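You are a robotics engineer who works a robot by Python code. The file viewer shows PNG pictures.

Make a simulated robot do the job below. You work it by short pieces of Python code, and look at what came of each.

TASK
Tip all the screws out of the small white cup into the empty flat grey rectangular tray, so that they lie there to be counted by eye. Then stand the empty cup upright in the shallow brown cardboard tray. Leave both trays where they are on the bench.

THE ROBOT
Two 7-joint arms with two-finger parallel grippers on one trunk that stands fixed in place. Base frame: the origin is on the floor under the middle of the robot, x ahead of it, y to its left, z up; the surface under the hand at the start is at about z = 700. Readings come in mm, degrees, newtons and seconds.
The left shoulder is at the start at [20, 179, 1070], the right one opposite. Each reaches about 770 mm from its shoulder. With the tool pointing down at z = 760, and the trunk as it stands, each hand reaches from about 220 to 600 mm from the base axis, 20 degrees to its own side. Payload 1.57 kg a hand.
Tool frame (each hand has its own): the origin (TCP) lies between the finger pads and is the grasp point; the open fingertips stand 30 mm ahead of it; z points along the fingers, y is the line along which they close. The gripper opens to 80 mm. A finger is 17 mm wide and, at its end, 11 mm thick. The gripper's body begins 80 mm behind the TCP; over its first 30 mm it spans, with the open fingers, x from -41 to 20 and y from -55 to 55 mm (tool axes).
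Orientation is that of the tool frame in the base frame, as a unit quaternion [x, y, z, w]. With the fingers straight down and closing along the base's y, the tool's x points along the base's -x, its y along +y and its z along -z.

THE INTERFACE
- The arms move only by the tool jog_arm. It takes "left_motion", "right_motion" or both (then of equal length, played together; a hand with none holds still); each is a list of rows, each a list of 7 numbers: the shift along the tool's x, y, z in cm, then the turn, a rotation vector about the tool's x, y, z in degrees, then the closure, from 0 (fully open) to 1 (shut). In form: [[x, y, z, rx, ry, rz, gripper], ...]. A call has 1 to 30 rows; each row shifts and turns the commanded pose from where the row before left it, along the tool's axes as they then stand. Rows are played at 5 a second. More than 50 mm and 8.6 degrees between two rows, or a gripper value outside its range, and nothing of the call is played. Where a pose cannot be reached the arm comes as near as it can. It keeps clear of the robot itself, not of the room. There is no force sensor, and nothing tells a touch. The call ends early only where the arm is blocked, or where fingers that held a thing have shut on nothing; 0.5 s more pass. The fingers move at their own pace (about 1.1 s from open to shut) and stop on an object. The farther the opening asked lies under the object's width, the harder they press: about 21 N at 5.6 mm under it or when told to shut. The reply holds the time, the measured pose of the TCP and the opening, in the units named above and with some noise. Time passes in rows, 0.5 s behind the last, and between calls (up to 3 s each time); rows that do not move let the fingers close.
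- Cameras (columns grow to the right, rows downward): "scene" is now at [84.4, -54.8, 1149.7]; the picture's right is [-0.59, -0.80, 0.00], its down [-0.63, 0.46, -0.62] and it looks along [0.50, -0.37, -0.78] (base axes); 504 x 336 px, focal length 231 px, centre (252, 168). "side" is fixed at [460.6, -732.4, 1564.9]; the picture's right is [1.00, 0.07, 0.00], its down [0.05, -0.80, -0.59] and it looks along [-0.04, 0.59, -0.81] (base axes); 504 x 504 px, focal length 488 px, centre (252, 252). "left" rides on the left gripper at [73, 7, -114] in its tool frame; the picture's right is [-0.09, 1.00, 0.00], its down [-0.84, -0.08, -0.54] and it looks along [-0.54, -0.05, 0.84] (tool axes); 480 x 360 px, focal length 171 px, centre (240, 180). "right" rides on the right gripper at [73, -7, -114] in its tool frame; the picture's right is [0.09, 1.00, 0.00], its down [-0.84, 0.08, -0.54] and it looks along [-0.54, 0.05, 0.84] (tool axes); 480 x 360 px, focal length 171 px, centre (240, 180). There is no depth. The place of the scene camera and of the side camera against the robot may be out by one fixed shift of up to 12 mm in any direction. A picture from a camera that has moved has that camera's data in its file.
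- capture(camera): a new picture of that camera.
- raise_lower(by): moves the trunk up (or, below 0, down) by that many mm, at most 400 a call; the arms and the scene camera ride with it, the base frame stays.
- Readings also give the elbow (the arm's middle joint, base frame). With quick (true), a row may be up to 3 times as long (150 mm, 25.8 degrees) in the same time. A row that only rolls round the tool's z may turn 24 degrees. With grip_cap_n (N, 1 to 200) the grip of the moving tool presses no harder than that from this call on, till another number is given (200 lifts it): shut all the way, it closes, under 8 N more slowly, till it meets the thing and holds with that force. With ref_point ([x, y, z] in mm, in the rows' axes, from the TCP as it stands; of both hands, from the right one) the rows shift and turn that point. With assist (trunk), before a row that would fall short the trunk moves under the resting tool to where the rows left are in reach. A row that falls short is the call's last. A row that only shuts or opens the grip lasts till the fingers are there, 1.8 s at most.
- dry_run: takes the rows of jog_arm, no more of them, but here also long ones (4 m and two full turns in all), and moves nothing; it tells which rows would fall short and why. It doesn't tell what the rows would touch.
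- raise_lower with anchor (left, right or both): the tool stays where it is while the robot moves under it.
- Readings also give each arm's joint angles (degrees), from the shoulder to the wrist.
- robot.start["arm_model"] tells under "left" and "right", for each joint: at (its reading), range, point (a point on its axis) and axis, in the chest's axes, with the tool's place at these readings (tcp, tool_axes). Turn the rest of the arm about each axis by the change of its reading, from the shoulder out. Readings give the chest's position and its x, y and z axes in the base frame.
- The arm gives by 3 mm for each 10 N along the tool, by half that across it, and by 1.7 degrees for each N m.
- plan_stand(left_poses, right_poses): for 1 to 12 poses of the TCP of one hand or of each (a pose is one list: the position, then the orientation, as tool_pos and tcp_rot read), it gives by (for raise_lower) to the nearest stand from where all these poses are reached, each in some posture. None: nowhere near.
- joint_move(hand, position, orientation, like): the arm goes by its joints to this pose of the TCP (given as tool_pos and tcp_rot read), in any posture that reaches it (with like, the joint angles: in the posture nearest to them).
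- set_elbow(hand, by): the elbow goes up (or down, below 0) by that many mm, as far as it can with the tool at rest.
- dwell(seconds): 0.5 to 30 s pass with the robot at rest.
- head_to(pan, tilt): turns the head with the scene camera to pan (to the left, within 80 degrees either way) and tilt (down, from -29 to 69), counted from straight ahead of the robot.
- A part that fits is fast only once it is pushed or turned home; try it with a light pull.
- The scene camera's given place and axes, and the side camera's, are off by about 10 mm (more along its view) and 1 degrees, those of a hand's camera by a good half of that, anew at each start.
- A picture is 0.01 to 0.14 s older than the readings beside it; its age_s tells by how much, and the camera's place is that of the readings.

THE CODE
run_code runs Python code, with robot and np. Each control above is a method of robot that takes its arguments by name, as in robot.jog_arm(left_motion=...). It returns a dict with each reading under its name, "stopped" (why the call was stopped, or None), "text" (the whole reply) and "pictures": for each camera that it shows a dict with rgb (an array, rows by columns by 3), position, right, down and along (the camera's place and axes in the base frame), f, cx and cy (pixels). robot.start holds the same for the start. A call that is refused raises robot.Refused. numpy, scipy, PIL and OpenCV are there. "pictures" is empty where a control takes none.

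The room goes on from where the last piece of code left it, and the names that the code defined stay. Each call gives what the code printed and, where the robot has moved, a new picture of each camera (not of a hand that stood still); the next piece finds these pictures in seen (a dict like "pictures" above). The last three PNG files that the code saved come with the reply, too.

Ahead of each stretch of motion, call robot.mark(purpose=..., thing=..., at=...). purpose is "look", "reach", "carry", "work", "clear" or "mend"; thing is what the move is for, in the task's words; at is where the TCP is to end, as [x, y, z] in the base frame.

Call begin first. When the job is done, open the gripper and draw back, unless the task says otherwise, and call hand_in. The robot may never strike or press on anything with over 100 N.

Request:
begin()

```text
The code runs in /workdir/runs/start0.
clock: 0.0
left_tool_pos: [462.2, 20.1, 1115.7]
left_tcp_rot: [0.0, 1.0, 0.0, 0.0]
left_gripper_width: 80.2
left_joint angles: [116.9, 5.5, -82.1, 47.8, -75.8, 115.2, -132.6]
left_elbow: [279.7, 178.6, 1203.4]
right_tool_pos: [245.6, -317.2, 1107.8]
right_tcp_rot: [0.0, 1.0, 0.001, 0.0]
right_gripper_width: 80.3
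right_joint angles: [8.8, 117.3, 25.4, 111.5, 130.0, -108.2, 32.4]
right_elbow: [21.8, -430.9, 1215.8]
trunk travel left (down, up): [-123.0, 447.0]
chest position: [-0.4, -0.2, 1070.3]
chest axes: [[1.0, 0.0, 0.0], [0.0, 1.0, 0.0], [0.0, 0.0, 1.0]]
head pan, tilt: [-36.4, 51.5]
at 0 s; pictures: scene, right, left, side
```

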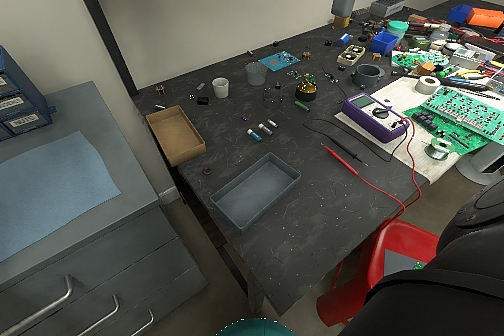

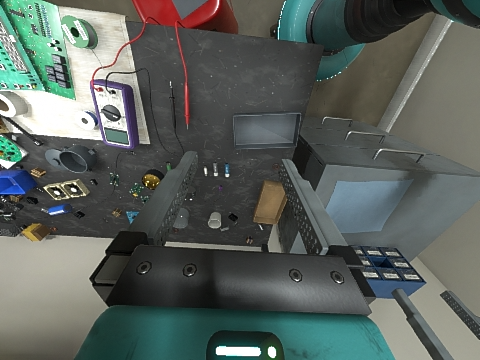

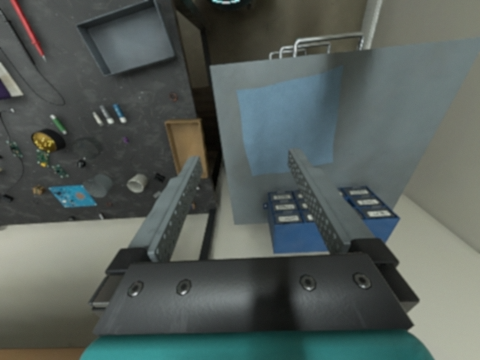

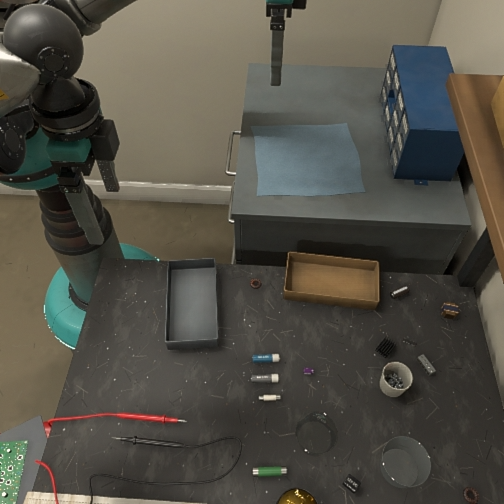

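```python
from PIL import Image
import json
print({k:v for k,v in robot.start.items() if k not in ('pictures','text')})
P={}
for c in ['scene','side','left','right']:
    r=robot.capture(camera=c)
    p=r['pictures'][c]; P[c]=p
    print(c,{k:v for k,v in p.items() if k!='rgb'})
def crop(p,box,s,name):
    im=Image.fromarray(np.asarray(p['rgb']).astype(np.uint8)).crop(box)
    im=im.resize((im.width*s,im.height*s),Image.BICUBIC); im.save(name)
crop(P['side'],(140,230,504,504),4,'a.png')
crop(P['scene'],(130,40,340,250),5,'b.png')
crop(P['right'],(160,100,320,260),6,'c.png')
```

```text
{'stopped': None, 'clock': 0.0, 'left_tool_pos': [462.2, 20.1, 1115.7], 'left_tcp_rot': [0.0, 1.0, 0.0, 0.0], 'left_gripper_width': 80.2, 'left_joint angles': [116.9, 5.5, -82.1, 47.8, -75.8, 115.2, -132.6], 'left_elbow': [279.7, 178.6, 1203.4], 'right_tool_pos': [245.6, -317.2, 1107.8], 'right_tcp_rot': [0.0, 1.0, 0.001, 0.0], 'right_gripper_width': 80.3, 'right_joint angles': [8.8, 117.3, 25.4, 111.5, 130.0, -108.2, 32.4], 'right_elbow': [21.8, -430.9, 1215.8], 'trunk travel left (down, up)': [-123.0, 447.0], 'chest position': [-0.4, -0.2, 1070.3], 'chest axes': [[1.0, 0.0, 0.0], [0.0, 1.0, 0.0], [0.0, 0.0, 1.0]], 'head pan, tilt': [-36.4, 51.5], 'arm_model': {'left': {'at': [116.9, 5.52, -82.1, 47.81, -75.78, 115.16, -132.62], 'range': [[-66.0, 170.0], [-23.0, 147.0], [-147.0, 147.0], [2.0, 144.0], [-164.0, 164.0], [-115.0, 115.0], [-172.0, 172.0]], 'point': [[20.0, 113.2, 0.0], [20.0, 179.2, 0.0], [97.5, 187.6, 39.3], [279.1, 179.3, 135.8], [350.1, 142.8, 178.7], [462.1, 21.0, 256.4], [462.1, 21.0, 201.4]], 'axis': [[0.0, -1.0, 0.0], [-0.4524, 0.0, 0.8918], [-0.8877, -0.0961, -0.4503], [0.4599, -0.1368, -0.8774], [-0.6129, 0.666, -0.4252], [0.7358, 0.6772, 0.0], [0.0, 0.0, 1.0]], 'slides':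 [False, False, False, False, False, False, False], 'tcp': [462.1, 21.0, 46.4], 'tool_axes': [[-1.0, -0.0001, 0.0], [-0.0001, 1.0, 0.0], [0.0, 0.0, -1.0]]}, 'right': {'at': [8.79, 117.29, 25.39, 111.55, 129.97, -108.2, 32.41], 'range': [[-66.0, 170.0], [-23.0, 147.0], [-147.0, 147.0], [2.0, 144.0], [-164.0, 164.0], [-115.0, 115.0], [-172.0, 172.0]], 'point': [[20.0, -113.2, 0.0], [20.0, -179.2, 0.0], [13.9, -256.9, 39.6], [23.2, -432.4, 146.5], [99.0, -410.0, 190.7], [245.6, -316.9, 247.7], [245.6, -316.9, 192.7]], 'axis': [[0.0, -1.0, 0.0], [-0.9882, 0.0, -0.1528], [-0.0701, -0.8887, 0.4532], [-0.5464, 0.4143, 0.7279], [0.802, 0.5093, 0.3122], [0.536, -0.8442, 0.0003], [0.0, -0.0003, -1.0]], 'slides': [False, False, False, False, False, False, False], 'tcp': [245.6, -317.0, 37.7], 'tool_axes': [[-1.0, -0.0001, 0.0], [-0.0001, 1.0, -0.0003], [0.0, -0.0003, -1.0]]}}}
scene {'position': array([  84.4,  -54.8, 1149.7]), 'right': array([-0.5935, -0.8049,  0.    ]), 'down': array([-0.6302,  0.4647, -0.6221]), 'along': array([ 0.5007, -0.3692, -0.783 ]), 'f': 231.3, 'cx': 252.0, 'cy': 168.0, 'age_s': 0.031}
side {'position': array([ 460.6, -732.4, 1564.9]), 'right': array([0.9978, 0.067 , 0.    ]), 'down': array([ 0.054 , -0.8038, -0.5925]), 'along': array([-0.0397,  0.5911, -0.8056]), 'f': 488.2, 'cx': 252.0, 'cy': 252.0, 'age_s': 0.059}
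left {'position': array([ 389.5,   27.6, 1229.7]), 'right': array([0.0915, 0.9958, 0.001 ]), 'down': array([ 0.8373, -0.0775,  0.5412]), 'along': array([ 0.539 , -0.0487, -0.8409]), 'f': 170.8, 'cx': 240.0, 'cy': 180.0, 'age_s': 0.046}
right {'position': array([ 174.3, -322.7, 1222.6]), 'right': array([-0.0928,  0.9956,  0.001 ]), 'down': array([0.8374, 0.0774, 0.5411]), 'along': array([ 0.5387,  0.051 , -0.841 ]), 'f': 170.8, 'cx': 240.0, 'cy': 180.0, 'age_s': 0.041}
at 0 s; pictures: a.png, b.png, c.png
```

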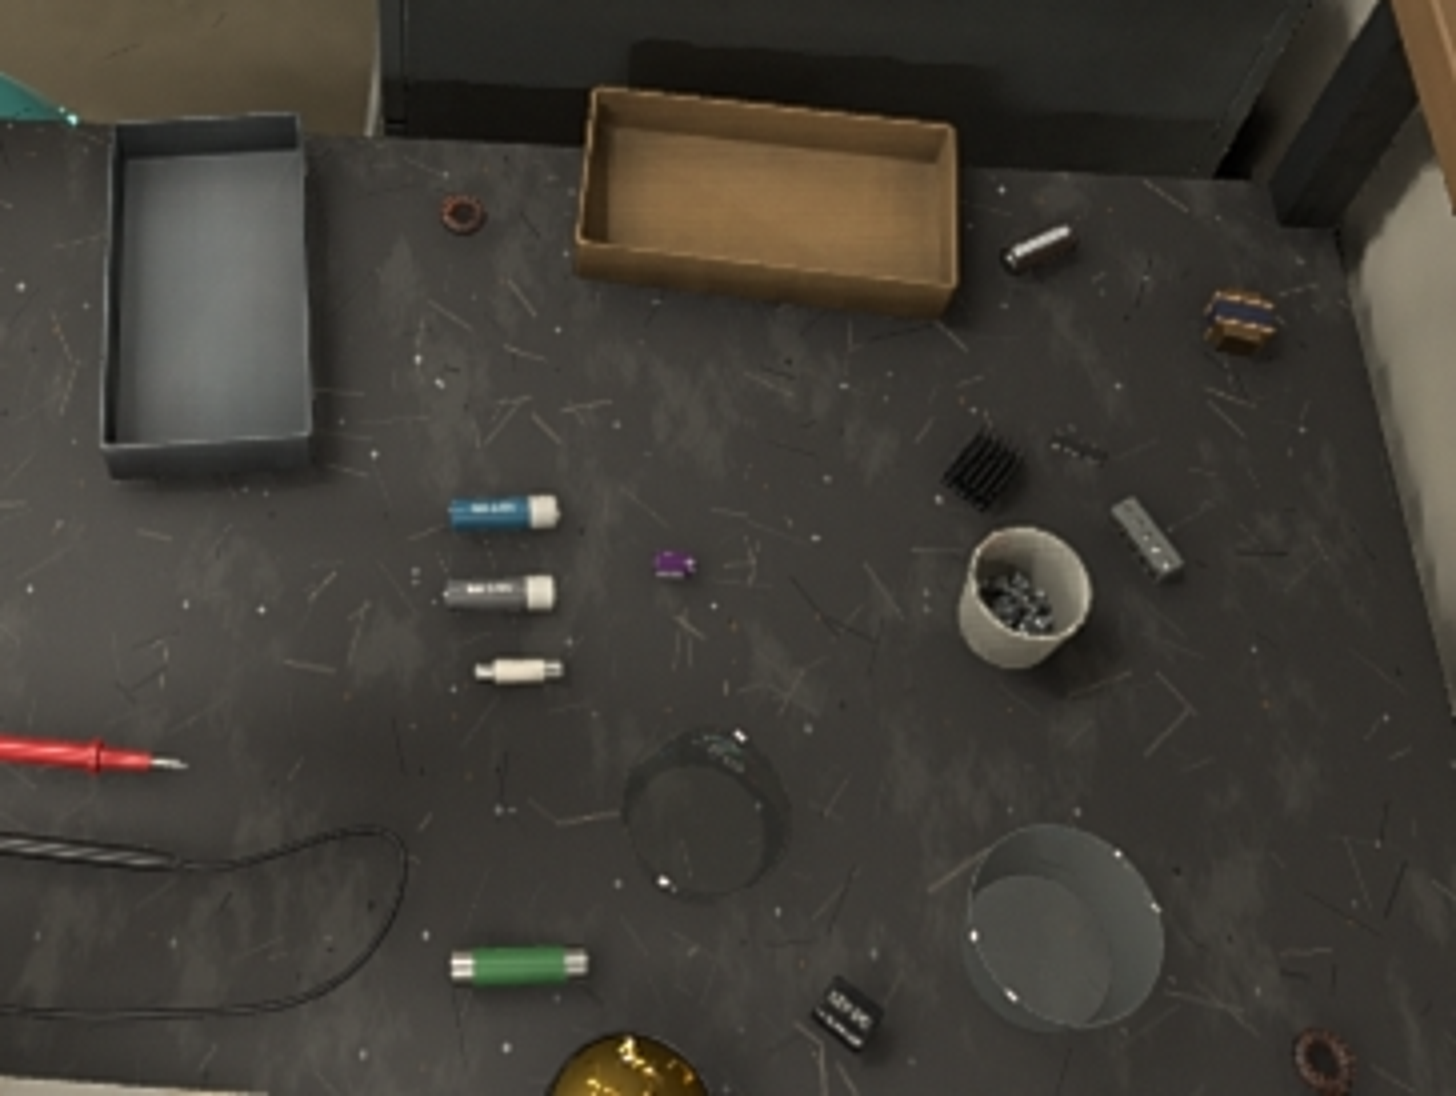

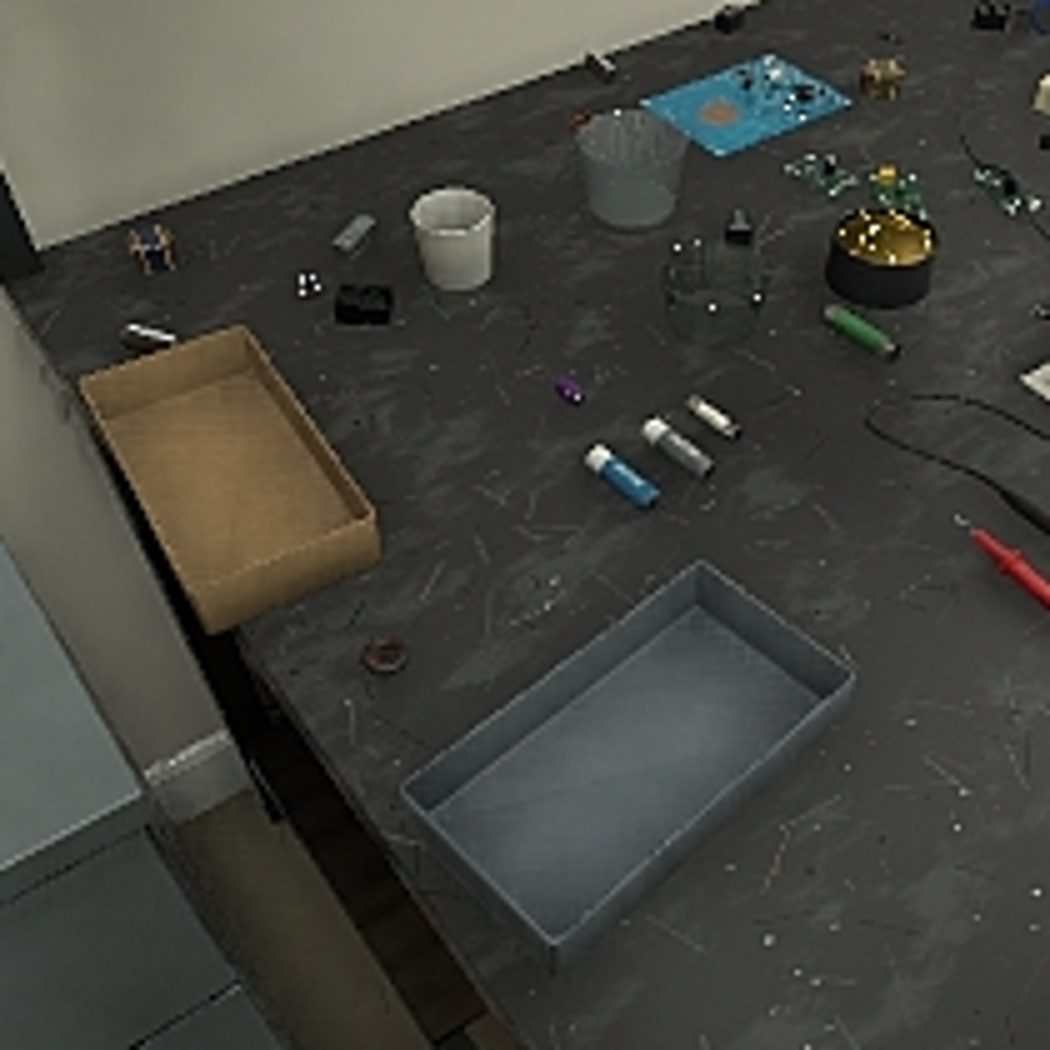

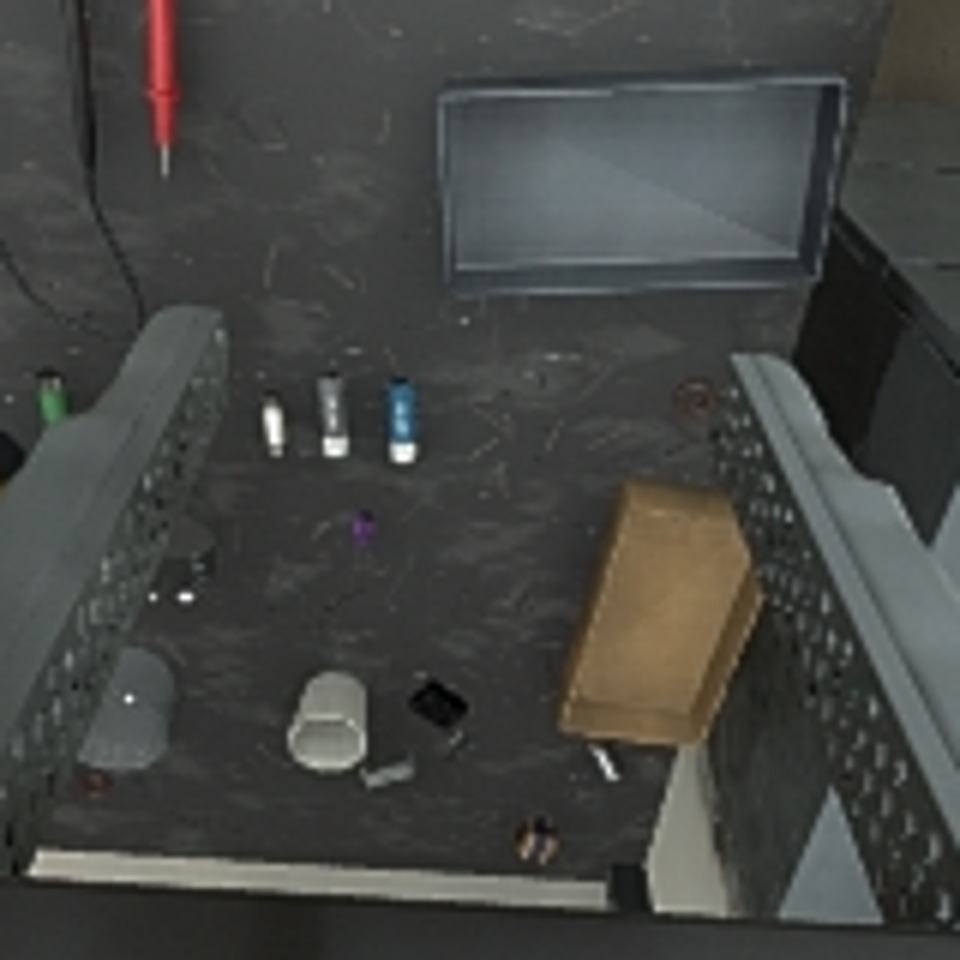

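```python
def ray(p,u,v):
    d=np.array(p['along'])+np.array(p['right'])*(u-p['cx'])/p['f']+np.array(p['down'])*(v-p['cy'])/p['f']
    return np.array(p['position'],float),d/np.linalg.norm(d)
def onz(p,u,v,z):
    o,d=ray(p,u,v); return o+d*(z-o[2])/d[2]
def proj(p,X):
    d=np.array(X,float)-p['position']; z=d@p['along']
    return np.stack([p['cx']+p['f']*(d@p['right'])/z,p['cy']+p['f']*(d@p['down'])/z],-1)
def tri(obs):
    A=np.zeros((3,3));b=np.zeros(3);rs=[]
    for p,u,v in obs:
        o,d=ray(p,u,v);M=np.eye(3)-np.outer(d,d);A+=M;b+=M@o;rs.append((o,M))
    X=np.linalg.solve(A,b)
    return X.round(1),[round(float(np.linalg.norm(M@(X-o))),1) for o,M in rs]
S=lambda u,v:(P['side'],140+u/4,230+v/4)
C=lambda u,v:(P['scene'],130+u/5,40+v/5)
Rr=lambda u,v:(P['right'],160+u/6,100+v/6)
pts={'cuprim':[S(1031,582),C(453,208),Rr(327,742)],
'g1':[S(113,122),C(555,945),Rr(846,80)],
'g2':[S(299,116),C(403,793),Rr(820,279)],
'g3':[S(310,435),C(700,562),Rr(452,292)],
'g4':[S(103,446),C(855,673),Rr(441,96)],
'b1':[S(594,90),C(188,597)],
'b2':[S(955,124),C(81,381),Rr(700,742)],
'b3':[S(955,287),C(241,326),Rr(560,728)],
'b4':[S(578,240),C(373,514),Rr(627,500)],
'purple':[S(674,565),C(568,390),Rr(364,526)],
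'ring':[S(463,214),C(385,656),Rr(696,398)],
'bluecap':[S(543,512),C(598,458),Rr(403,451)],
'greycap':[S(540,593),C(655,431),Rr(335,446)],
'trafo':[S(1240,318),C(151,247),Rr(538,840)],
'heat':[S(983,468),C(364,300),Rr(438,705)],
'probe':[S(187,765),C(955,515),Rr(165,178)],
}
for k,o in pts.items(): print(k,tri(o), tri(o[:2])[0], tri([o[0],o[-1]])[0])
crop(P['left'],(0,0,280,280),4,'a.png')
crop(P['side'],(300,0,504,330),4,'b.png')
crop(P['scene'],(0,0,504,336),3,'c.png')
```

```text
cuprim (array([ 696.7, -378.2,  739.3]), [1.9, 2.2, 4.0]) [ 696.  -379.3  737.5] [ 696.8 -378.1  740.9]
g1 (array([ 249.9, -148.6,  727.7]), [5.7, 3.7, 8.7]) [ 245.7 -149.1  725. ] [ 252.  -156.2  742.4]
g2 (array([ 345.7, -135.5,  725.8]), [5.6, 4.1, 9.1]) [ 342.2 -136.4  721.7] [ 346.3 -141.1  737. ]
g3 (array([ 371.7, -320.6,  726.2]), [5.0, 2.7, 7.3]) [ 368.8 -321.8  723.6] [ 372.2 -321.8  731.8]
g4 (array([ 275.8, -333.3,  726.8]), [5.2, 2.6, 7.5]) [ 272.5 -334.8  724.9] [ 277.1 -334.2  731.7]
b1 (array([ 498.5, -108.2,  722.5]), [2.2, 2.2]) [ 498.5 -108.2  722.5] [ 498.5 -108.2  722.5]
b2 (array([ 686.9, -123.6,  727.8]), [0.4, 2.2, 2.6]) [ 686.4 -123.5  726.2] [ 686.2 -124.7  730.9]
b3 (array([ 680.5, -220.7,  727.1]), [2.8, 2.3, 4.3]) [ 679.5 -220.4  724.4] [ 678.2 -223.4  732.7]
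b4 (array([ 493.3, -206.7,  727.8]), [2.7, 1.6, 3.2]) [ 492.  -206.4  726.3] [ 491.9 -209.5  733.1]
purple (array([ 544.7, -362.2,  698.7]), [4.2, 1.7, 5.4]) [ 543.1 -363.3  696.3] [ 544.2 -363.   702.4]
ring (array([ 435. , -174.1,  697.7]), [4.8, 3.1, 7.1]) [ 432.2 -174.2  694.4] [ 434.  -178.9  707.8]
bluecap (array([ 483.9, -340.7,  701.8]), [5.5, 2.6, 7.1]) [ 481.3 -341.5  698.5] [ 482.9 -342.5  708.6]
greycap (array([ 483.9, -380.9,  701.3]), [5.3, 3.1, 7.5]) [ 481.2 -381.9  698. ] [ 483.4 -382.1  708.1]
trafo (array([ 826.5, -217. ,  705.6]), [1.6, 1.9, 3.3]) [ 826.1 -217.   703.5] [ 824.8 -218.4  709.3]
heat (array([ 691.7, -305.1,  702.6]), [3.5, 1.4, 4.3]) [ 690.9 -305.9  700.3] [ 690.6 -306.1  705.8]
probe (array([ 333.5, -470. ,  700.6]), [5.7, 2.9, 8.1]) [ 329.8 -471.4  698.5] [ 334.5 -470.2  705.9]
at 0 s; pictures: a.png, b.png, c.png
```

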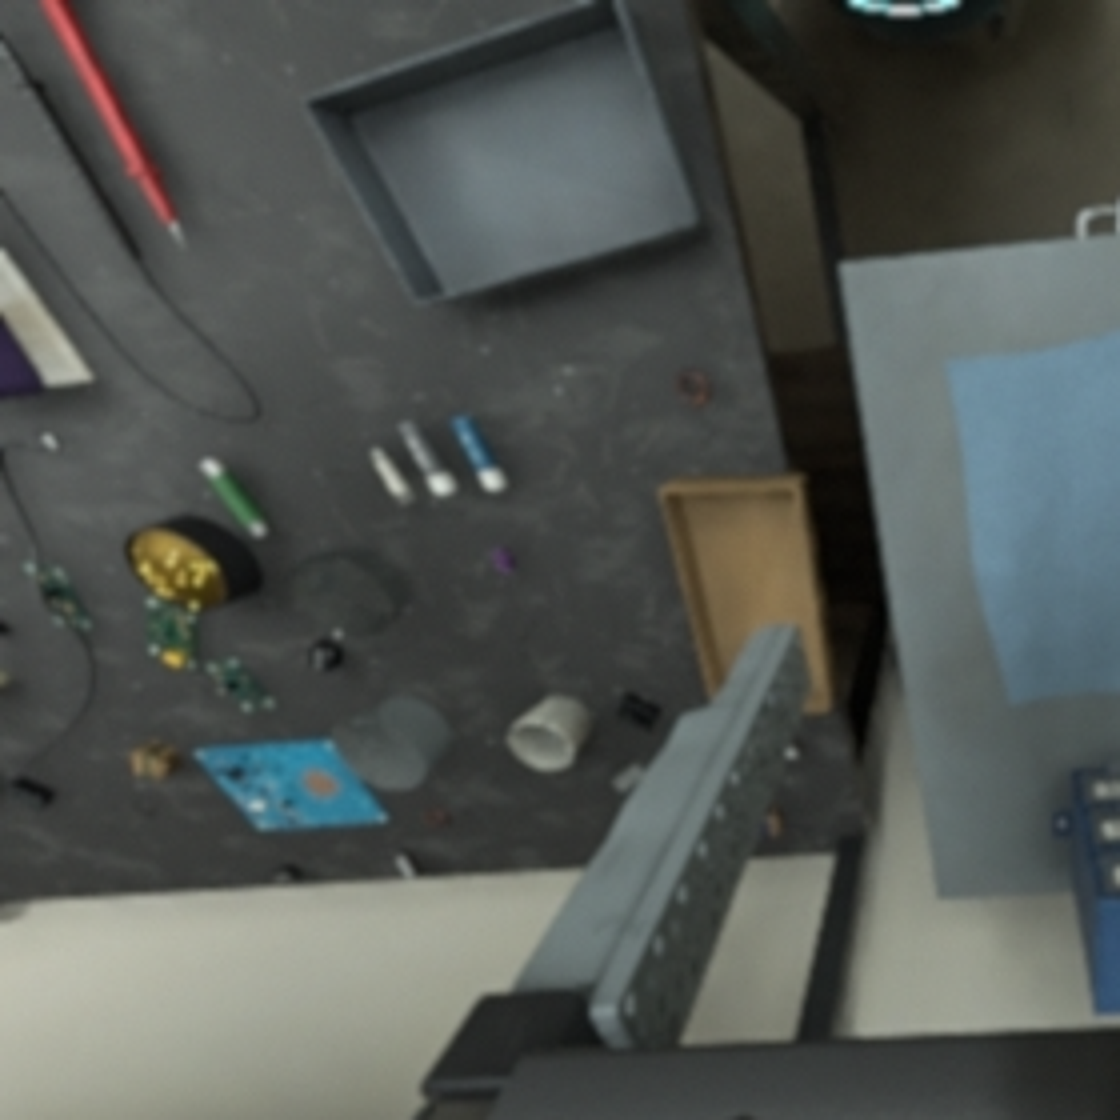

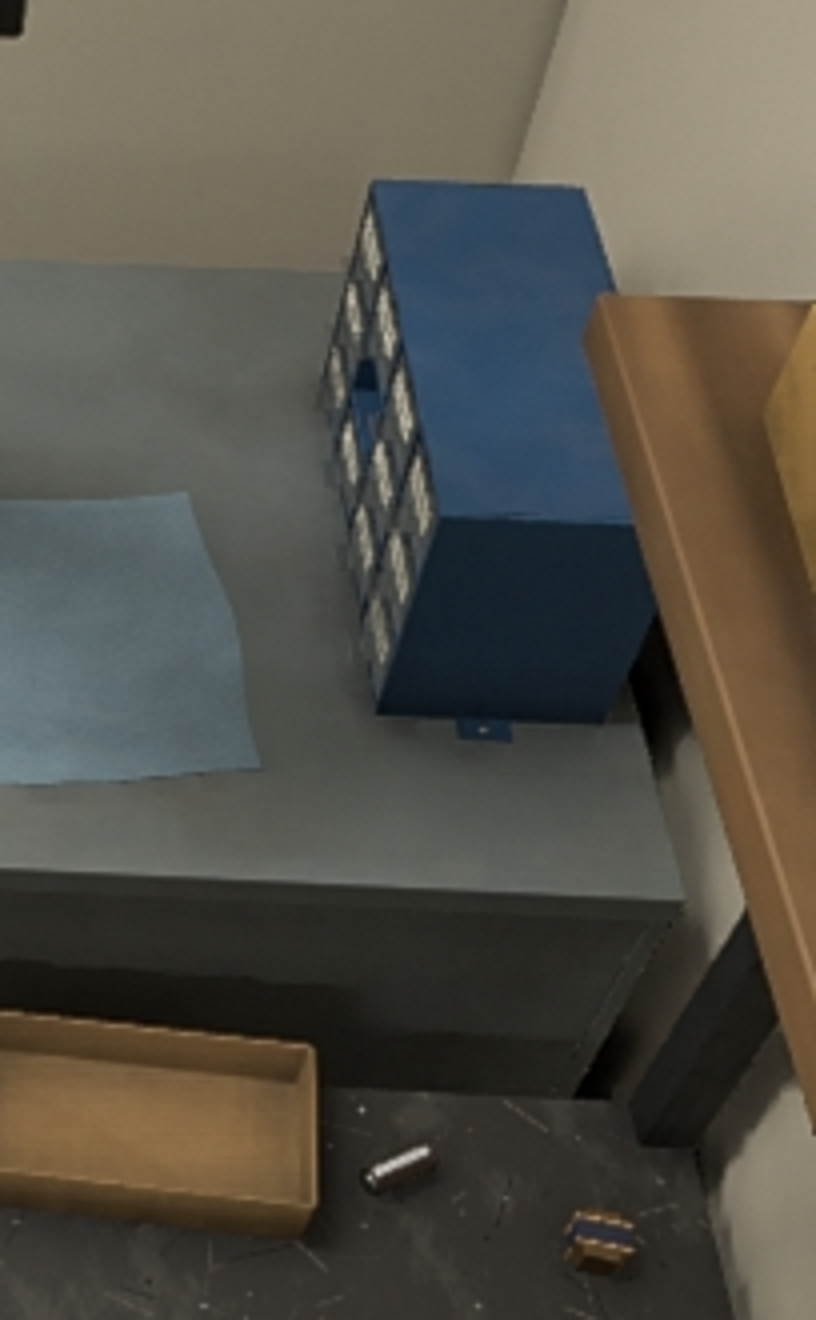

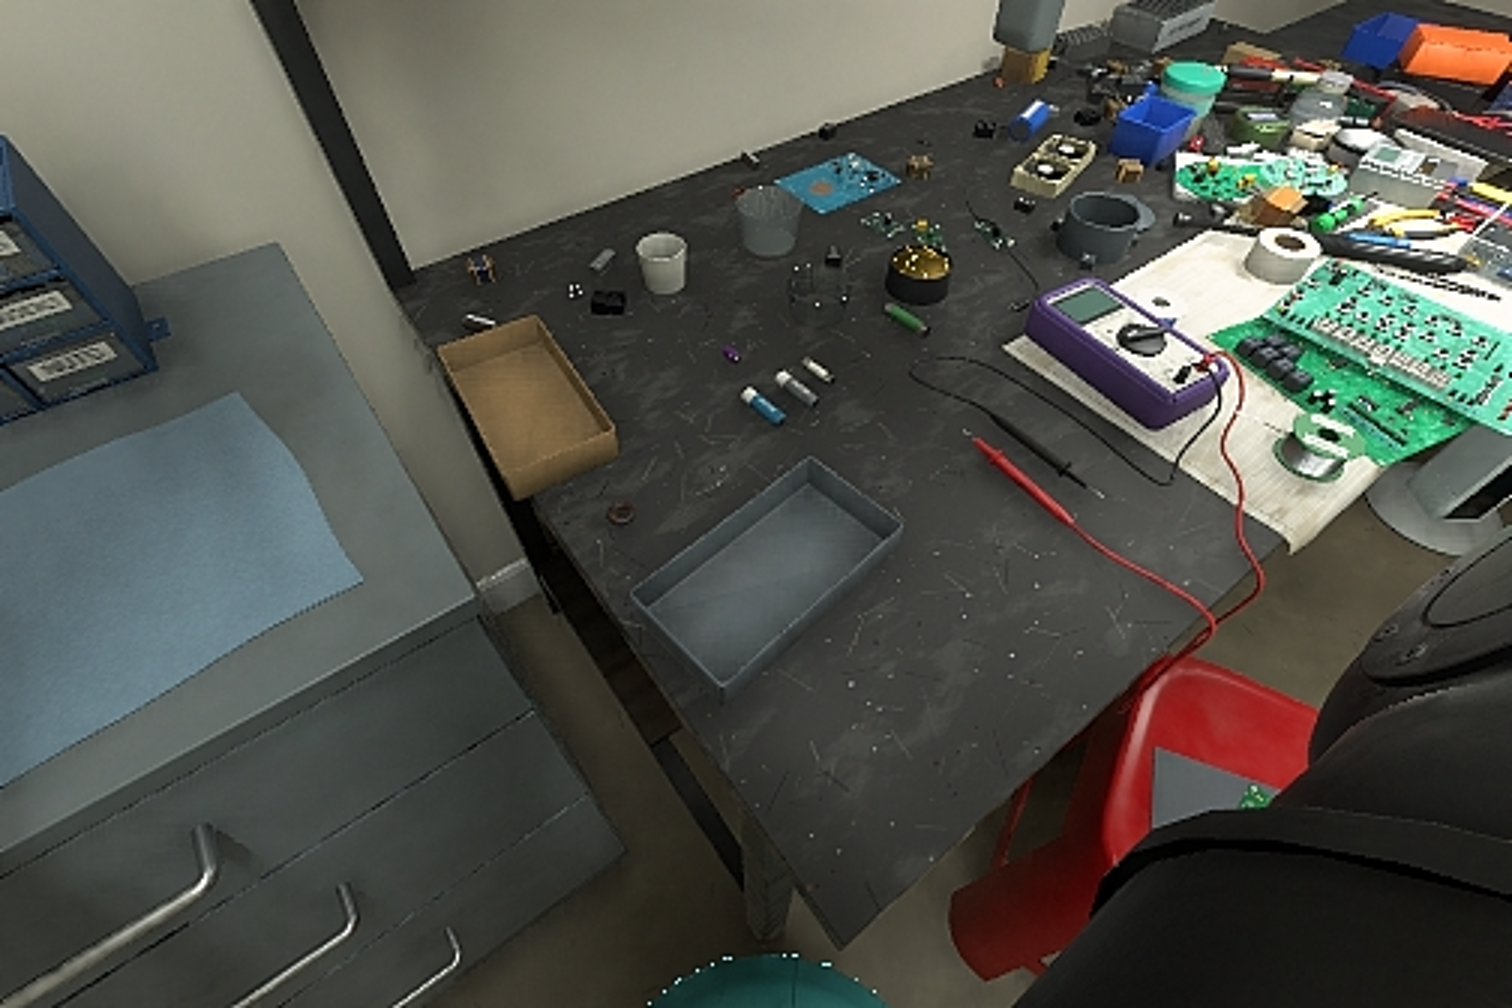

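```python
from scipy.spatial.transform import Rotation as Rot
from scipy.optimize import least_squares
L=lambda u,v:(P['left'],u/4,v/4)
for k,uv in {'cuprim':(541,745),'g2':(700,226),'g3':(417,304),'g4':(308,103),'b1':(803,477),'b4':(659,487),'b2':(831,710),'purple':(503,559),'ring':(694,387),'bluecap':(491,478),'greycap':(441,484),'heat':(640,710),'probe':(183,246)}.items(): pts[k].append(L(*uv))
pts['cab1']=[L(840,263),(P['scene'],474/3,597/3),(P['side'],233,213)]
pts['cab2']=[L(939,896),(P['scene'],277/3,243/3),(P['side'],300+682/4,899/4)]
pts['cloth1']=[L(948,362),(P['scene'],363/3,581/3),(P['side'],258,194)]
pts['cloth2']=[L(1012,703),(P['scene'],238/3,393/3),(P['side'],300+260/4,768/4)]
names=list(P); keys=list(pts)
def adj(p,x):
    Rm=Rot.from_rotvec(np.radians(x[3:])).as_matrix();q=dict(p)
    q['position']=p['position']+x[:3]
    for k in('right','down','along'): q[k]=Rm@p[k]
    return q
def cam_of(p): return [n for n in names if P[n] is p][0]
def res(x):
    cams={n:adj(P[n],x[6*i:6*i+6]) for i,n in enumerate(names)}
    r=[]
    for i,n in enumerate(names):
        s=(8,0.7) if n in('scene','side') else (3.5,0.4)
        r+=list(x[6*i:6*i+3]/s[0])+list(x[6*i+3:6*i+6]/s[1])
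    for j,k in enumerate(keys):
        X=x[24+3*j:27+3*j]
        for p,u,v in pts[k]: r+=list((proj(cams[cam_of(p)],X)-[u,v])/0.5)
    return np.array(r)
x0=np.concatenate([np.zeros(24)]+[tri(pts[k])[0] for k in keys])
sol=least_squares(res,x0,loss='soft_l1')
print(sol.x[:24].reshape(4,6).round(1), np.sqrt(np.mean(sol.fun[24:]**2))*.5)
W={k:sol.x[24+3*j:27+3*j] for j,k in enumerate(keys)}
for k in W: print(k,W[k].round(1))
Q={n:adj(P[n],sol.x[6*i:6*i+6]) for i,n in enumerate(names)}
ADJ={n:sol.x[6*i:6*i+6] for i,n in enumerate(names)}
def avg(c,n=8):
    ps=[robot.capture(camera=c)['pictures'][c] for _ in range(n)]
    p=dict(ps[-1]); p['rgb']=np.mean([np.asarray(q['rgb'],float) for q in ps],0); return p
A={c:avg(c,4) for c in ('side','scene','right')}
crop(A['side'],(365,350,425,410),16,'a.png')
crop(A['scene'],(200,68,240,108),24,'b.png')
crop(A['side'],(0,0,320,270),4,'c.png')
```

```text
[[ 5.6  5.6  7.3  0.2  0.5  0. ]
 [ 1.3  2.7 -0.9  0.2 -0.2 -0.4]
 [ 2.4 -1.1 -2.3 -0.2 -0.2  0.2]
 [-6.7 -0.4  1.1  0.1 -0.1  0.2]] 0.37396033100285314
cuprim [ 703.9 -373.8  734.3]
g1 [ 252.2 -142.2  723.2]
g2 [ 350.5 -128.6  719. ]
g3 [ 375.  -316.5  723.4]
g4 [ 278.4 -328.7  723.5]
b1 [506.2 -99.8 718.2]
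b2 [ 696.8 -115.3  722.1]
b3 [ 688.  -214.6  721.7]
b4 [ 498.9 -200.9  724.5]
purple [ 549.3 -358.4  694.7]
ring [ 439.7 -167.8  692.4]
bluecap [ 487.2 -336.8  698. ]
greycap [ 487.4 -377.   697.3]
trafo [ 836.6 -210.5  699.1]
heat [ 699.3 -299.7  695.5]
probe [ 334.4 -466.4  700.2]
cab1 [380.1 -39.2 767.7]
cab2 [888.5 -39.2 766.5]
cloth1 [432.9  15.  770.6]
cloth2 [672.1  40.7 769. ]
at 0 s; pictures: a.png, b.png, c.png
```

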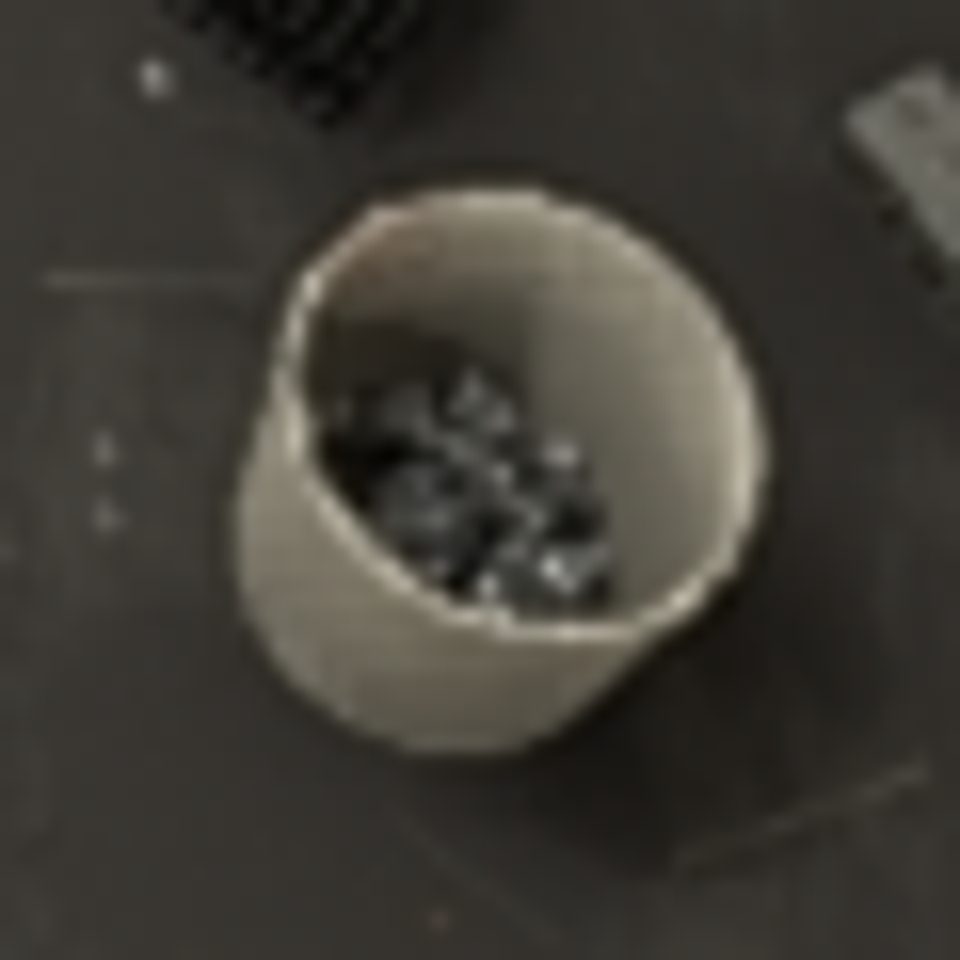

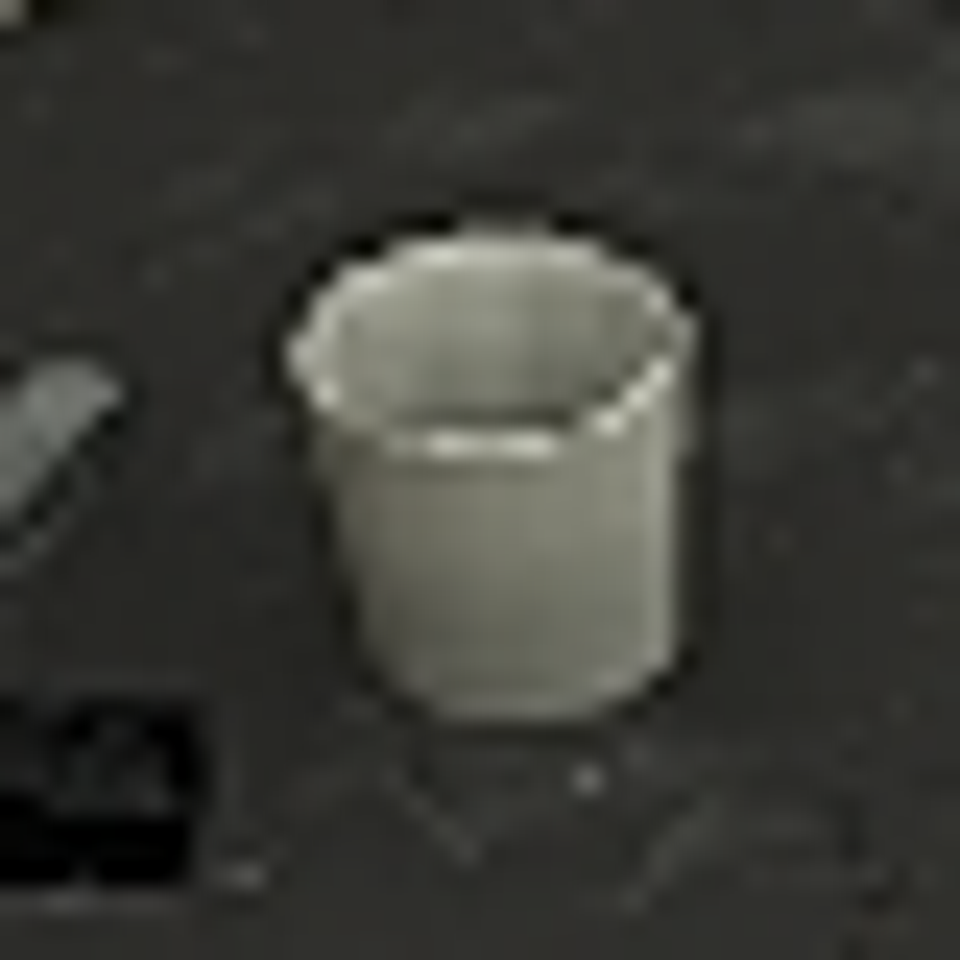

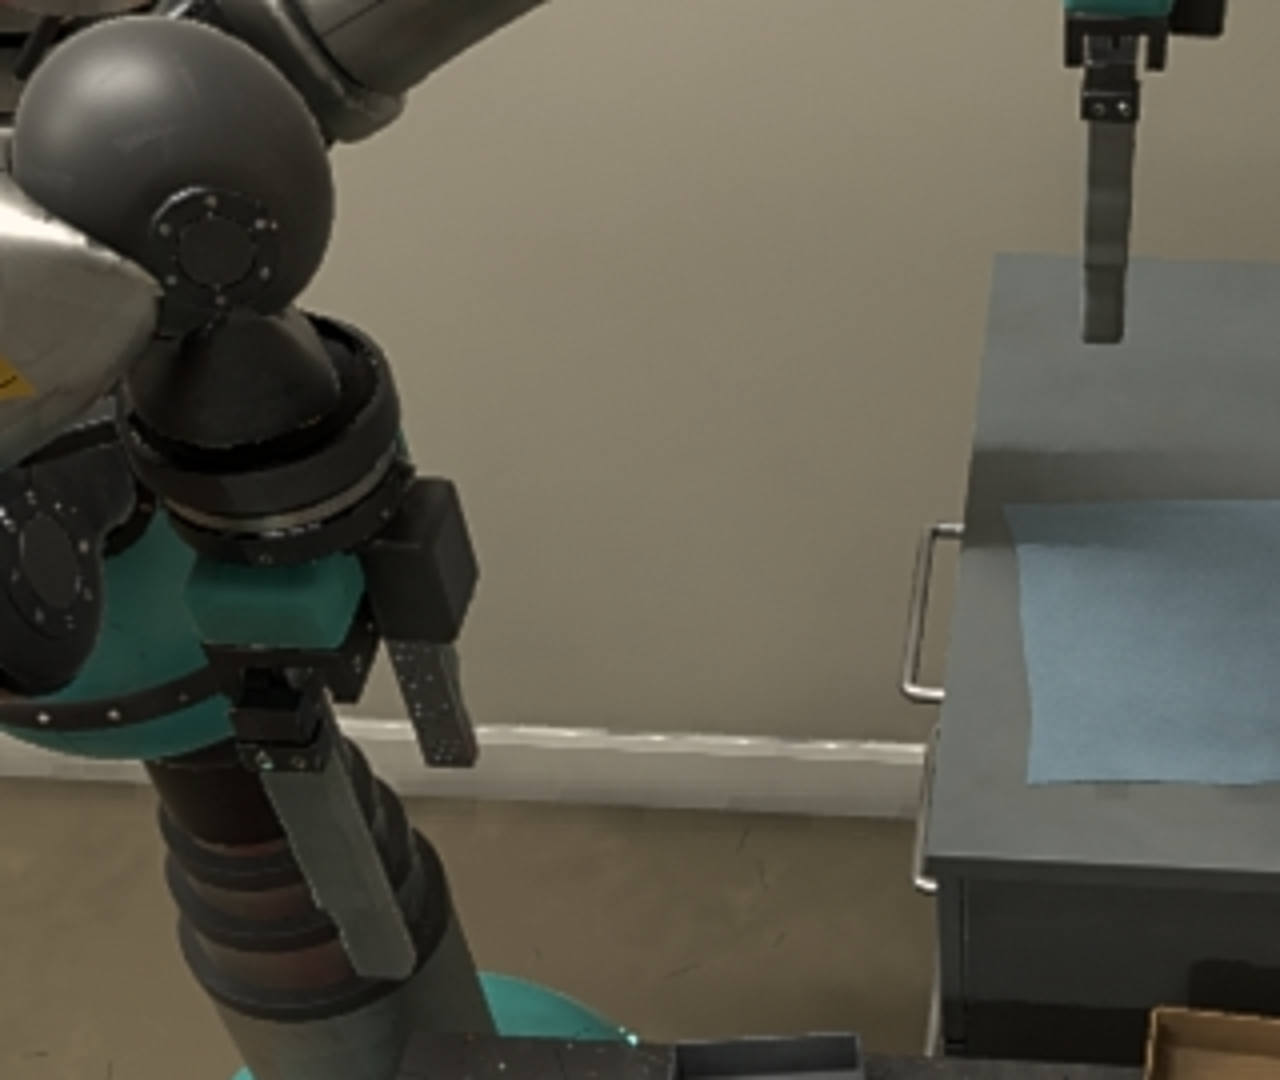

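```python
def circ(c,r,n=360):
    t=np.linspace(0,2*np.pi,n); return np.array(c)+np.stack([r*np.cos(t),r*np.sin(t),0*t],1)
sr=np.array([(500,195),(380,220),(310,290),(288,400),(330,510),(410,590),(560,632),(680,600),(755,470),(720,340),(620,235)])/16+[365,350]
sb=np.array([(240,590),(290,680),(380,738),(470,755),(545,735)])/16+[365,350]
cr=np.array([(297,355),(360,278),(490,245),(620,268),(685,335),(620,420),(480,445),(340,405)])/24+[200,68]
cb=np.array([(375,665),(440,712),(530,725),(620,700),(670,655)])/24+[200,68]
def dist(p,c,r,uv):
    q=proj(p,circ(c,r,1500)); return np.min(np.linalg.norm(q[None]-uv[:,None],axis=2),1)
f=lambda x:np.concatenate([dist(Q['side'],x[:3],x[3],sr),dist(Q['scene'],x[:3],x[3],cr),dist(Q['side'],[x[0],x[1],x[4]],x[5],sb),dist(Q['scene'],[x[0],x[1],x[4]],x[5],cb)])
s=least_squares(f,[704,-374,734,27,688,22],diff_step=1e-4); print(s.x.round(1),np.abs(s.fun).max())
print('glass',onz(Q['side'],140+700/4,230+830/4,688),onz(Q['side'],140+622/4,230+815/4,700),onz(Q['scene'],130+712/5,40+310/5,688))
print('clearcup',onz(Q['side'],140+1035/4,230+950/4,688))
print('bench corners',onz(Q['scene'],840/3,948/3,688),onz(Q['scene'],1290/3,540/3,688),onz(Q['scene'],415/3,270/3,688))
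for z in (1100,1150,1200,1250): print('shelf',onz(Q['side'],300+600/4,296/4,z))
M=robot.start['arm_model']['right']
q0=np.array(M['at']);rng=np.array(M['range']);pt=np.array(M['point']);ax=np.array(M['axis']);ax/=np.linalg.norm(ax,axis=1)[:,None]
def fk(q,cz=1070.3):
    R=np.eye(3);t=np.array([0,0,cz]);J=[]
    for i in range(7):
        J.append((R@pt[i]+t,R@ax[i]))
        Ri=Rot.from_rotvec(ax[i]*np.radians(q[i]-q0[i])).as_matrix()
        t=t+R@(pt[i]-Ri@pt[i]);R=R@Ri
    return R@np.array(M['tcp'])+t,R@np.array(M['tool_axes']).T,J
def ik(p,R,qi,cz,w=0.02):
    def r(q):
        a,b,_=fk(q,cz); return np.concatenate([a-p,np.degrees(Rot.from_matrix(b@R.T).as_rotvec())*3,(q-qi)*w])
    s=least_squares(r,np.clip(qi,rng[:,0]+1.1,rng[:,1]-1.1),bounds=(rng[:,0]+1,rng[:,1]-1)); return s.x,np.linalg.norm(s.fun[:6])
def ori(head,pitch,roll=0):
    h,t=np.radians([head,pitch]); z=np.array([np.cos(h)*np.cos(t),np.sin(h)*np.cos(t),-np.sin(t)])
    x=np.array([np.cos(h)*np.sin(t),np.sin(h)*np.sin(t),np.cos(t)]); y=np.cross(z,x)
    return np.stack([x,y,z],1)@Rot.from_euler('z',roll,degrees=True).as_matrix()
for cz in (1070,1000,950):
  for th in (20,25,30,35):
    q,e=ik(np.array([704,-374,718.]),ori(-14,th),np.array([60,30,0,30,0,0,0.]),cz)
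    print(cz,th,q.round(0),round(e,1),fk(q,cz)[2][3][0].round(0))
```

```text
[ 704.  -373.5  732.5   25.7  687.    22.3] 0.49663033358218406
glass [ 560.20011246 -477.01573564  688.        ] [ 525.33071272 -476.24243097  700.        ] [ 566.46692897 -485.38131959  688.        ]
clearcup [ 700.28827283 -517.55052043  688.        ]
bench corners [  96.02654708 -114.51361943  688.        ] [  92.42048172 -599.6476328   688.        ] [ 895.06415697 -152.15087096  688.        ]
shelf [ 742.24948696   -7.5556348  1100.        ]
shelf [ 712.04417112  -85.37255169 1150.        ]
shelf [ 681.83885528 -163.18946857 1200.        ]
shelf [ 651.63353944 -241.00638545 1250.        ]
1070 20 [ 58.  19. -63.  12. -72.  -6. -37.] 22.3 [ 267. -253.  932.]
1070 25 [ 61.  20. -81.  12. -21.  -4. -72.] 20.9 [ 271. -253.  938.]
1070 30 [  60.   19.  -49.   11. -145.    8.   21.] 21.3 [ 274. -254.  945.]
1070 35 [  65.   20.  -82.   11. -114.   11.   22.] 23.5 [ 277. -255.  952.]
1000 20 [ 65.  30. -82.  30. -10. -13. -82.] 0.1 [ 263. -299.  890.]
1000 25 [ 69.  17. -83.   3. -80.   5. -12.] 5.5 [ 288. -238.  899.]
1000 30 [  63.   26.  -51.   26. -147.   21.   27.] 0.1 [ 270. -285.  891.]
1000 35 [ 73.  20. -89.   8. -92.  18.   6.] 0.4 [ 291. -251.  915.]
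950 20 [ 70.  38. -85.  46.   7. -21. -97.] 0.1 [ 254. -335.  868.]
950 25 [  55.   28.  -31.   44. -163.   30.   26.] 0.1 [ 251. -303.  820.]
950 30 [  62.   31.  -47.   41. -151.   32.   29.] 0.1 [ 259. -312.  846.]
950 35 [  71.   32.  -66.   35. -134.   33.   29.] 0.1 [ 270. -311.  874.]
at 0 s; pictures: none, as the robot has not moved
```

```python
from PIL import ImageDraw
from scipy.spatial.transform import Slerp
def overlay(p,box,s,name,curves):
    im=Image.fromarray(np.asarray(p['rgb']).astype(np.uint8)).crop(box)
    im=im.resize((im.width*s,im.height*s),Image.BICUBIC);d=ImageDraw.Draw(im)
    for c in curves:
        q=(proj(p,np.array(c))-box[:2])*s; d.line([tuple(a) for a in q],fill=(255,0,0),width=1)
    im.save(name)
overlay(Q['side'],(0,60,220,380),4,'a.png',[circ([0,0,z],100) for z in (688,800,900)]+[[[96,-114,688],[96,-114,811]]])
quat=lambda R:list(Rot.from_matrix(R).as_quat())
TH=25;GO=12;ZB=688
Rg=ori(-14,TH);Gc=np.array([704,-373.5,ZB+28]);pg=Gc-Rg[:,2]*GO
poses=[(pg,Rg),(np.array([305,-215,770.]),ori(30,25,0)),(np.array([305,-215,760.]),ori(30,22,110)),(np.array([305,-215,775.]),ori(40,12,160)),(np.array([565,-157,724.]),ori(-4,25))]
print(robot.plan_stand(right_poses=[list(map(float,p))+list(map(float,quat(R))) for p,R in poses])['text'])
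def seg(p0,R0,p1,R1,n):
    sl=Slerp([0,1],Rot.from_matrix([R0,R1])); return [(p0+(p1-p0)*t,sl(t).as_matrix()) for t in np.linspace(0,1,n+1)[1:]]
def sim(path,q,cz,pr=3):
    for i,(p,R) in enumerate(path):
        q,e=ik(p,R,q,cz)
        if i%pr==0 or i==len(path)-1: print(i,p.round(0),q.round(0),round(e,1),'elbow',fk(q,cz)[2][3][0].round(0))
    return q
cz=960
ps=np.array([245.6,-317,1107.8-110])
pre=pg-ori(-14,TH)[:,2]*75+[0,0,25]
for sgn in (1,-1):
    path=[(ps+(pre-ps)*t,ori(-14*t,90+(TH-90)*t,sgn*180*(1-t))) for t in np.linspace(0,1,28)[1:]]
    print(sgn);q=sim(path,q0,cz)
    if sgn==1: qpre=q
q=sim(seg(pre,Rg,pg,Rg,4),qpre,cz)
cur=(pg,Rg)
for nx in [(pg+[-30,8,70],Rg)]+poses[1:]:
    q=sim(seg(*cur,*nx,12),q,cz,6);cur=nx
```

```text
by: None
1
0 [ 260. -318.  990.] [   7.  116.   26.  112.  127. -106.   26.] 0.0 elbow [  28. -436. 1101.]
3 [ 302. -323.  965.] [  1. 113.  28. 113. 118. -98.   8.] 0.0 elbow [  42. -443. 1085.]
6 [ 345. -327.  941.] [ -5. 111.  29. 114. 109. -88. -10.] 0.0 elbow [  54. -447. 1073.]
9 [ 387. -331.  916.] [-11. 110.  29. 115. 100. -78. -27.] 0.0 elbow [  66. -448. 1066.]
12 [ 429. -335.  892.] [-18. 111.  28. 114.  91. -66. -42.] 0.0 elbow [  81. -446. 1064.]
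15 [ 472. -339.  867.] [-27. 114.  28. 112.  79. -53. -54.] 0.0 elbow [ 102. -439. 1066.]
18 [ 514. -343.  843.] [-37. 119.  27. 108.  65. -42. -60.] 0.0 elbow [ 132. -427. 1069.]
21 [ 557. -347.  819.] [-48. 125.  29. 102.  45. -36. -60.] 0.0 elbow [ 168. -411. 1060.]
24 [ 599. -352.  794.] [-60. 130.  32.  93.  26. -34. -60.] 0.0 elbow [ 205. -392. 1039.]
26 [ 627. -354.  778.] [-65. 139.  26.  85.  12. -33. -52.] 0.0 elbow [ 237. -362. 1033.]
-1
0 [ 260. -318.  990.] [   8.  117.   24.  112.  128. -104.   39.] 0.0 elbow [  25. -433. 1106.]
3 [ 302. -323.  965.] [  7. 118.  20. 113. 121. -93.  58.] 0.0 elbow [  30. -433. 1105.]
6 [ 345. -327.  941.] [  3. 118.  16. 114. 115. -80.  80.] 0.0 elbow [  39. -432. 1106.]
9 [ 387. -331.  916.] [ -2. 119.  14. 115. 107. -67. 103.] 0.0 elbow [  53. -429. 1108.]
12 [ 429. -335.  892.] [-10. 121.  13. 114.  98. -54. 130.] 0.0 elbow [  74. -425. 1110.]
15 [ 472. -339.  867.] [-20. 123.  14. 112.  84. -43. 161.] 0.0 elbow [ 102. -419. 1106.]
18 [ 514. -343.  843.] [-65. 107.  67. 104.  70. -55. 171.] 18.2 elbow [ 126. -449.  998.]
21 [ 557. -347.  819.] [-65. 113.  57.  88.  87. -35. 171.] 52.9 elbow [ 150. -437. 1004.]
24 [ 599. -352.  794.] [-52. 146.   3.  91. 163.  24. 156.] 23.1 elbow [ 227. -341. 1088.]
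26 [ 627. -354.  778.] [-61. 146.   8.  83. 163.  29. 169.] 23.0 elbow [ 247. -339. 1054.]
0 [ 644. -359.  764.] [-65. 146.  17.  80.   7. -28. -37.] 7.3 elbow [ 254. -335. 1039.]
3 [ 693. -371.  721.] [-65. 146.  15.  75.   4. -18. -33.] 68.5 elbow [ 254. -336. 1039.]
0 [ 691. -370.  727.] [-65. 146.  15.  75.   5. -19. -34.] 63.1 elbow [ 254. -336. 1039.]
6 [ 676. -366.  762.] [-65. 146.  17.  74.   9. -21. -40.] 31.0 elbow [ 254. -335. 1040.]
11 [ 663. -363.  791.] [-65. 146.  20.  74.  15. -24. -47.] 5.3 elbow [ 255. -334. 1040.]
0 [ 634. -351.  789.] [-62. 141.  22.  84.   8. -28. -47.] 0.0 elbow [ 237. -356. 1045.]
6 [ 454. -277.  779.] [-34. 111.   2. 128. -18. -32. -60.] 0.0 elbow [ 101. -451. 1031.]
11 [ 305. -215.  770.] [ -2. 115. -50. 143. -81. -32. -24.] 18.2 elbow [  42. -453. 1062.]
0 [ 305. -215.  769.] [ -0. 114. -51. 143. -81. -31. -16.] 17.3 elbow [  39. -454. 1058.]
6 [ 305. -215.  764.] [  9. 110. -60. 143. -80. -28.  35.] 13.0 elbow [  22. -461. 1037.]
11 [ 305. -215.  760.] [ 19. 107. -70. 143. -78. -27.  76.] 11.8 elbow [  10. -466. 1018.]
0 [ 305. -215.  761.] [ 21. 107. -71. 143. -80. -26.  81.] 9.5 elbow [   7. -466. 1018.]
6 [ 305. -215.  769.] [ 25. 108. -74. 142. -95. -26. 119.] 0.0 elbow [ 1.000e+00 -4.650e+02  1.019e+03]
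11 [ 305. -215.  775.] [  21.  107.  -73.  138. -108.  -33.  150.] 0.0 elbow [   7. -466. 1017.]
0 [ 327. -210.  771.] [  25.  104.  -68.  138. -101.  -21.  137.] 0.0 elbow [  11. -468. 1005.]
6 [ 457. -181.  745.] [-47. 146.   7. 128. -18. -38.  37.] 0.0 elbow [ 217. -339. 1106.]
11 [ 565. -157.  724.] [-65. 146.  31. 110.   9. -48. -48.] 36.6 elbow [ 256. -330. 1043.]
at 0 s; pictures: scene, side, a.png
```

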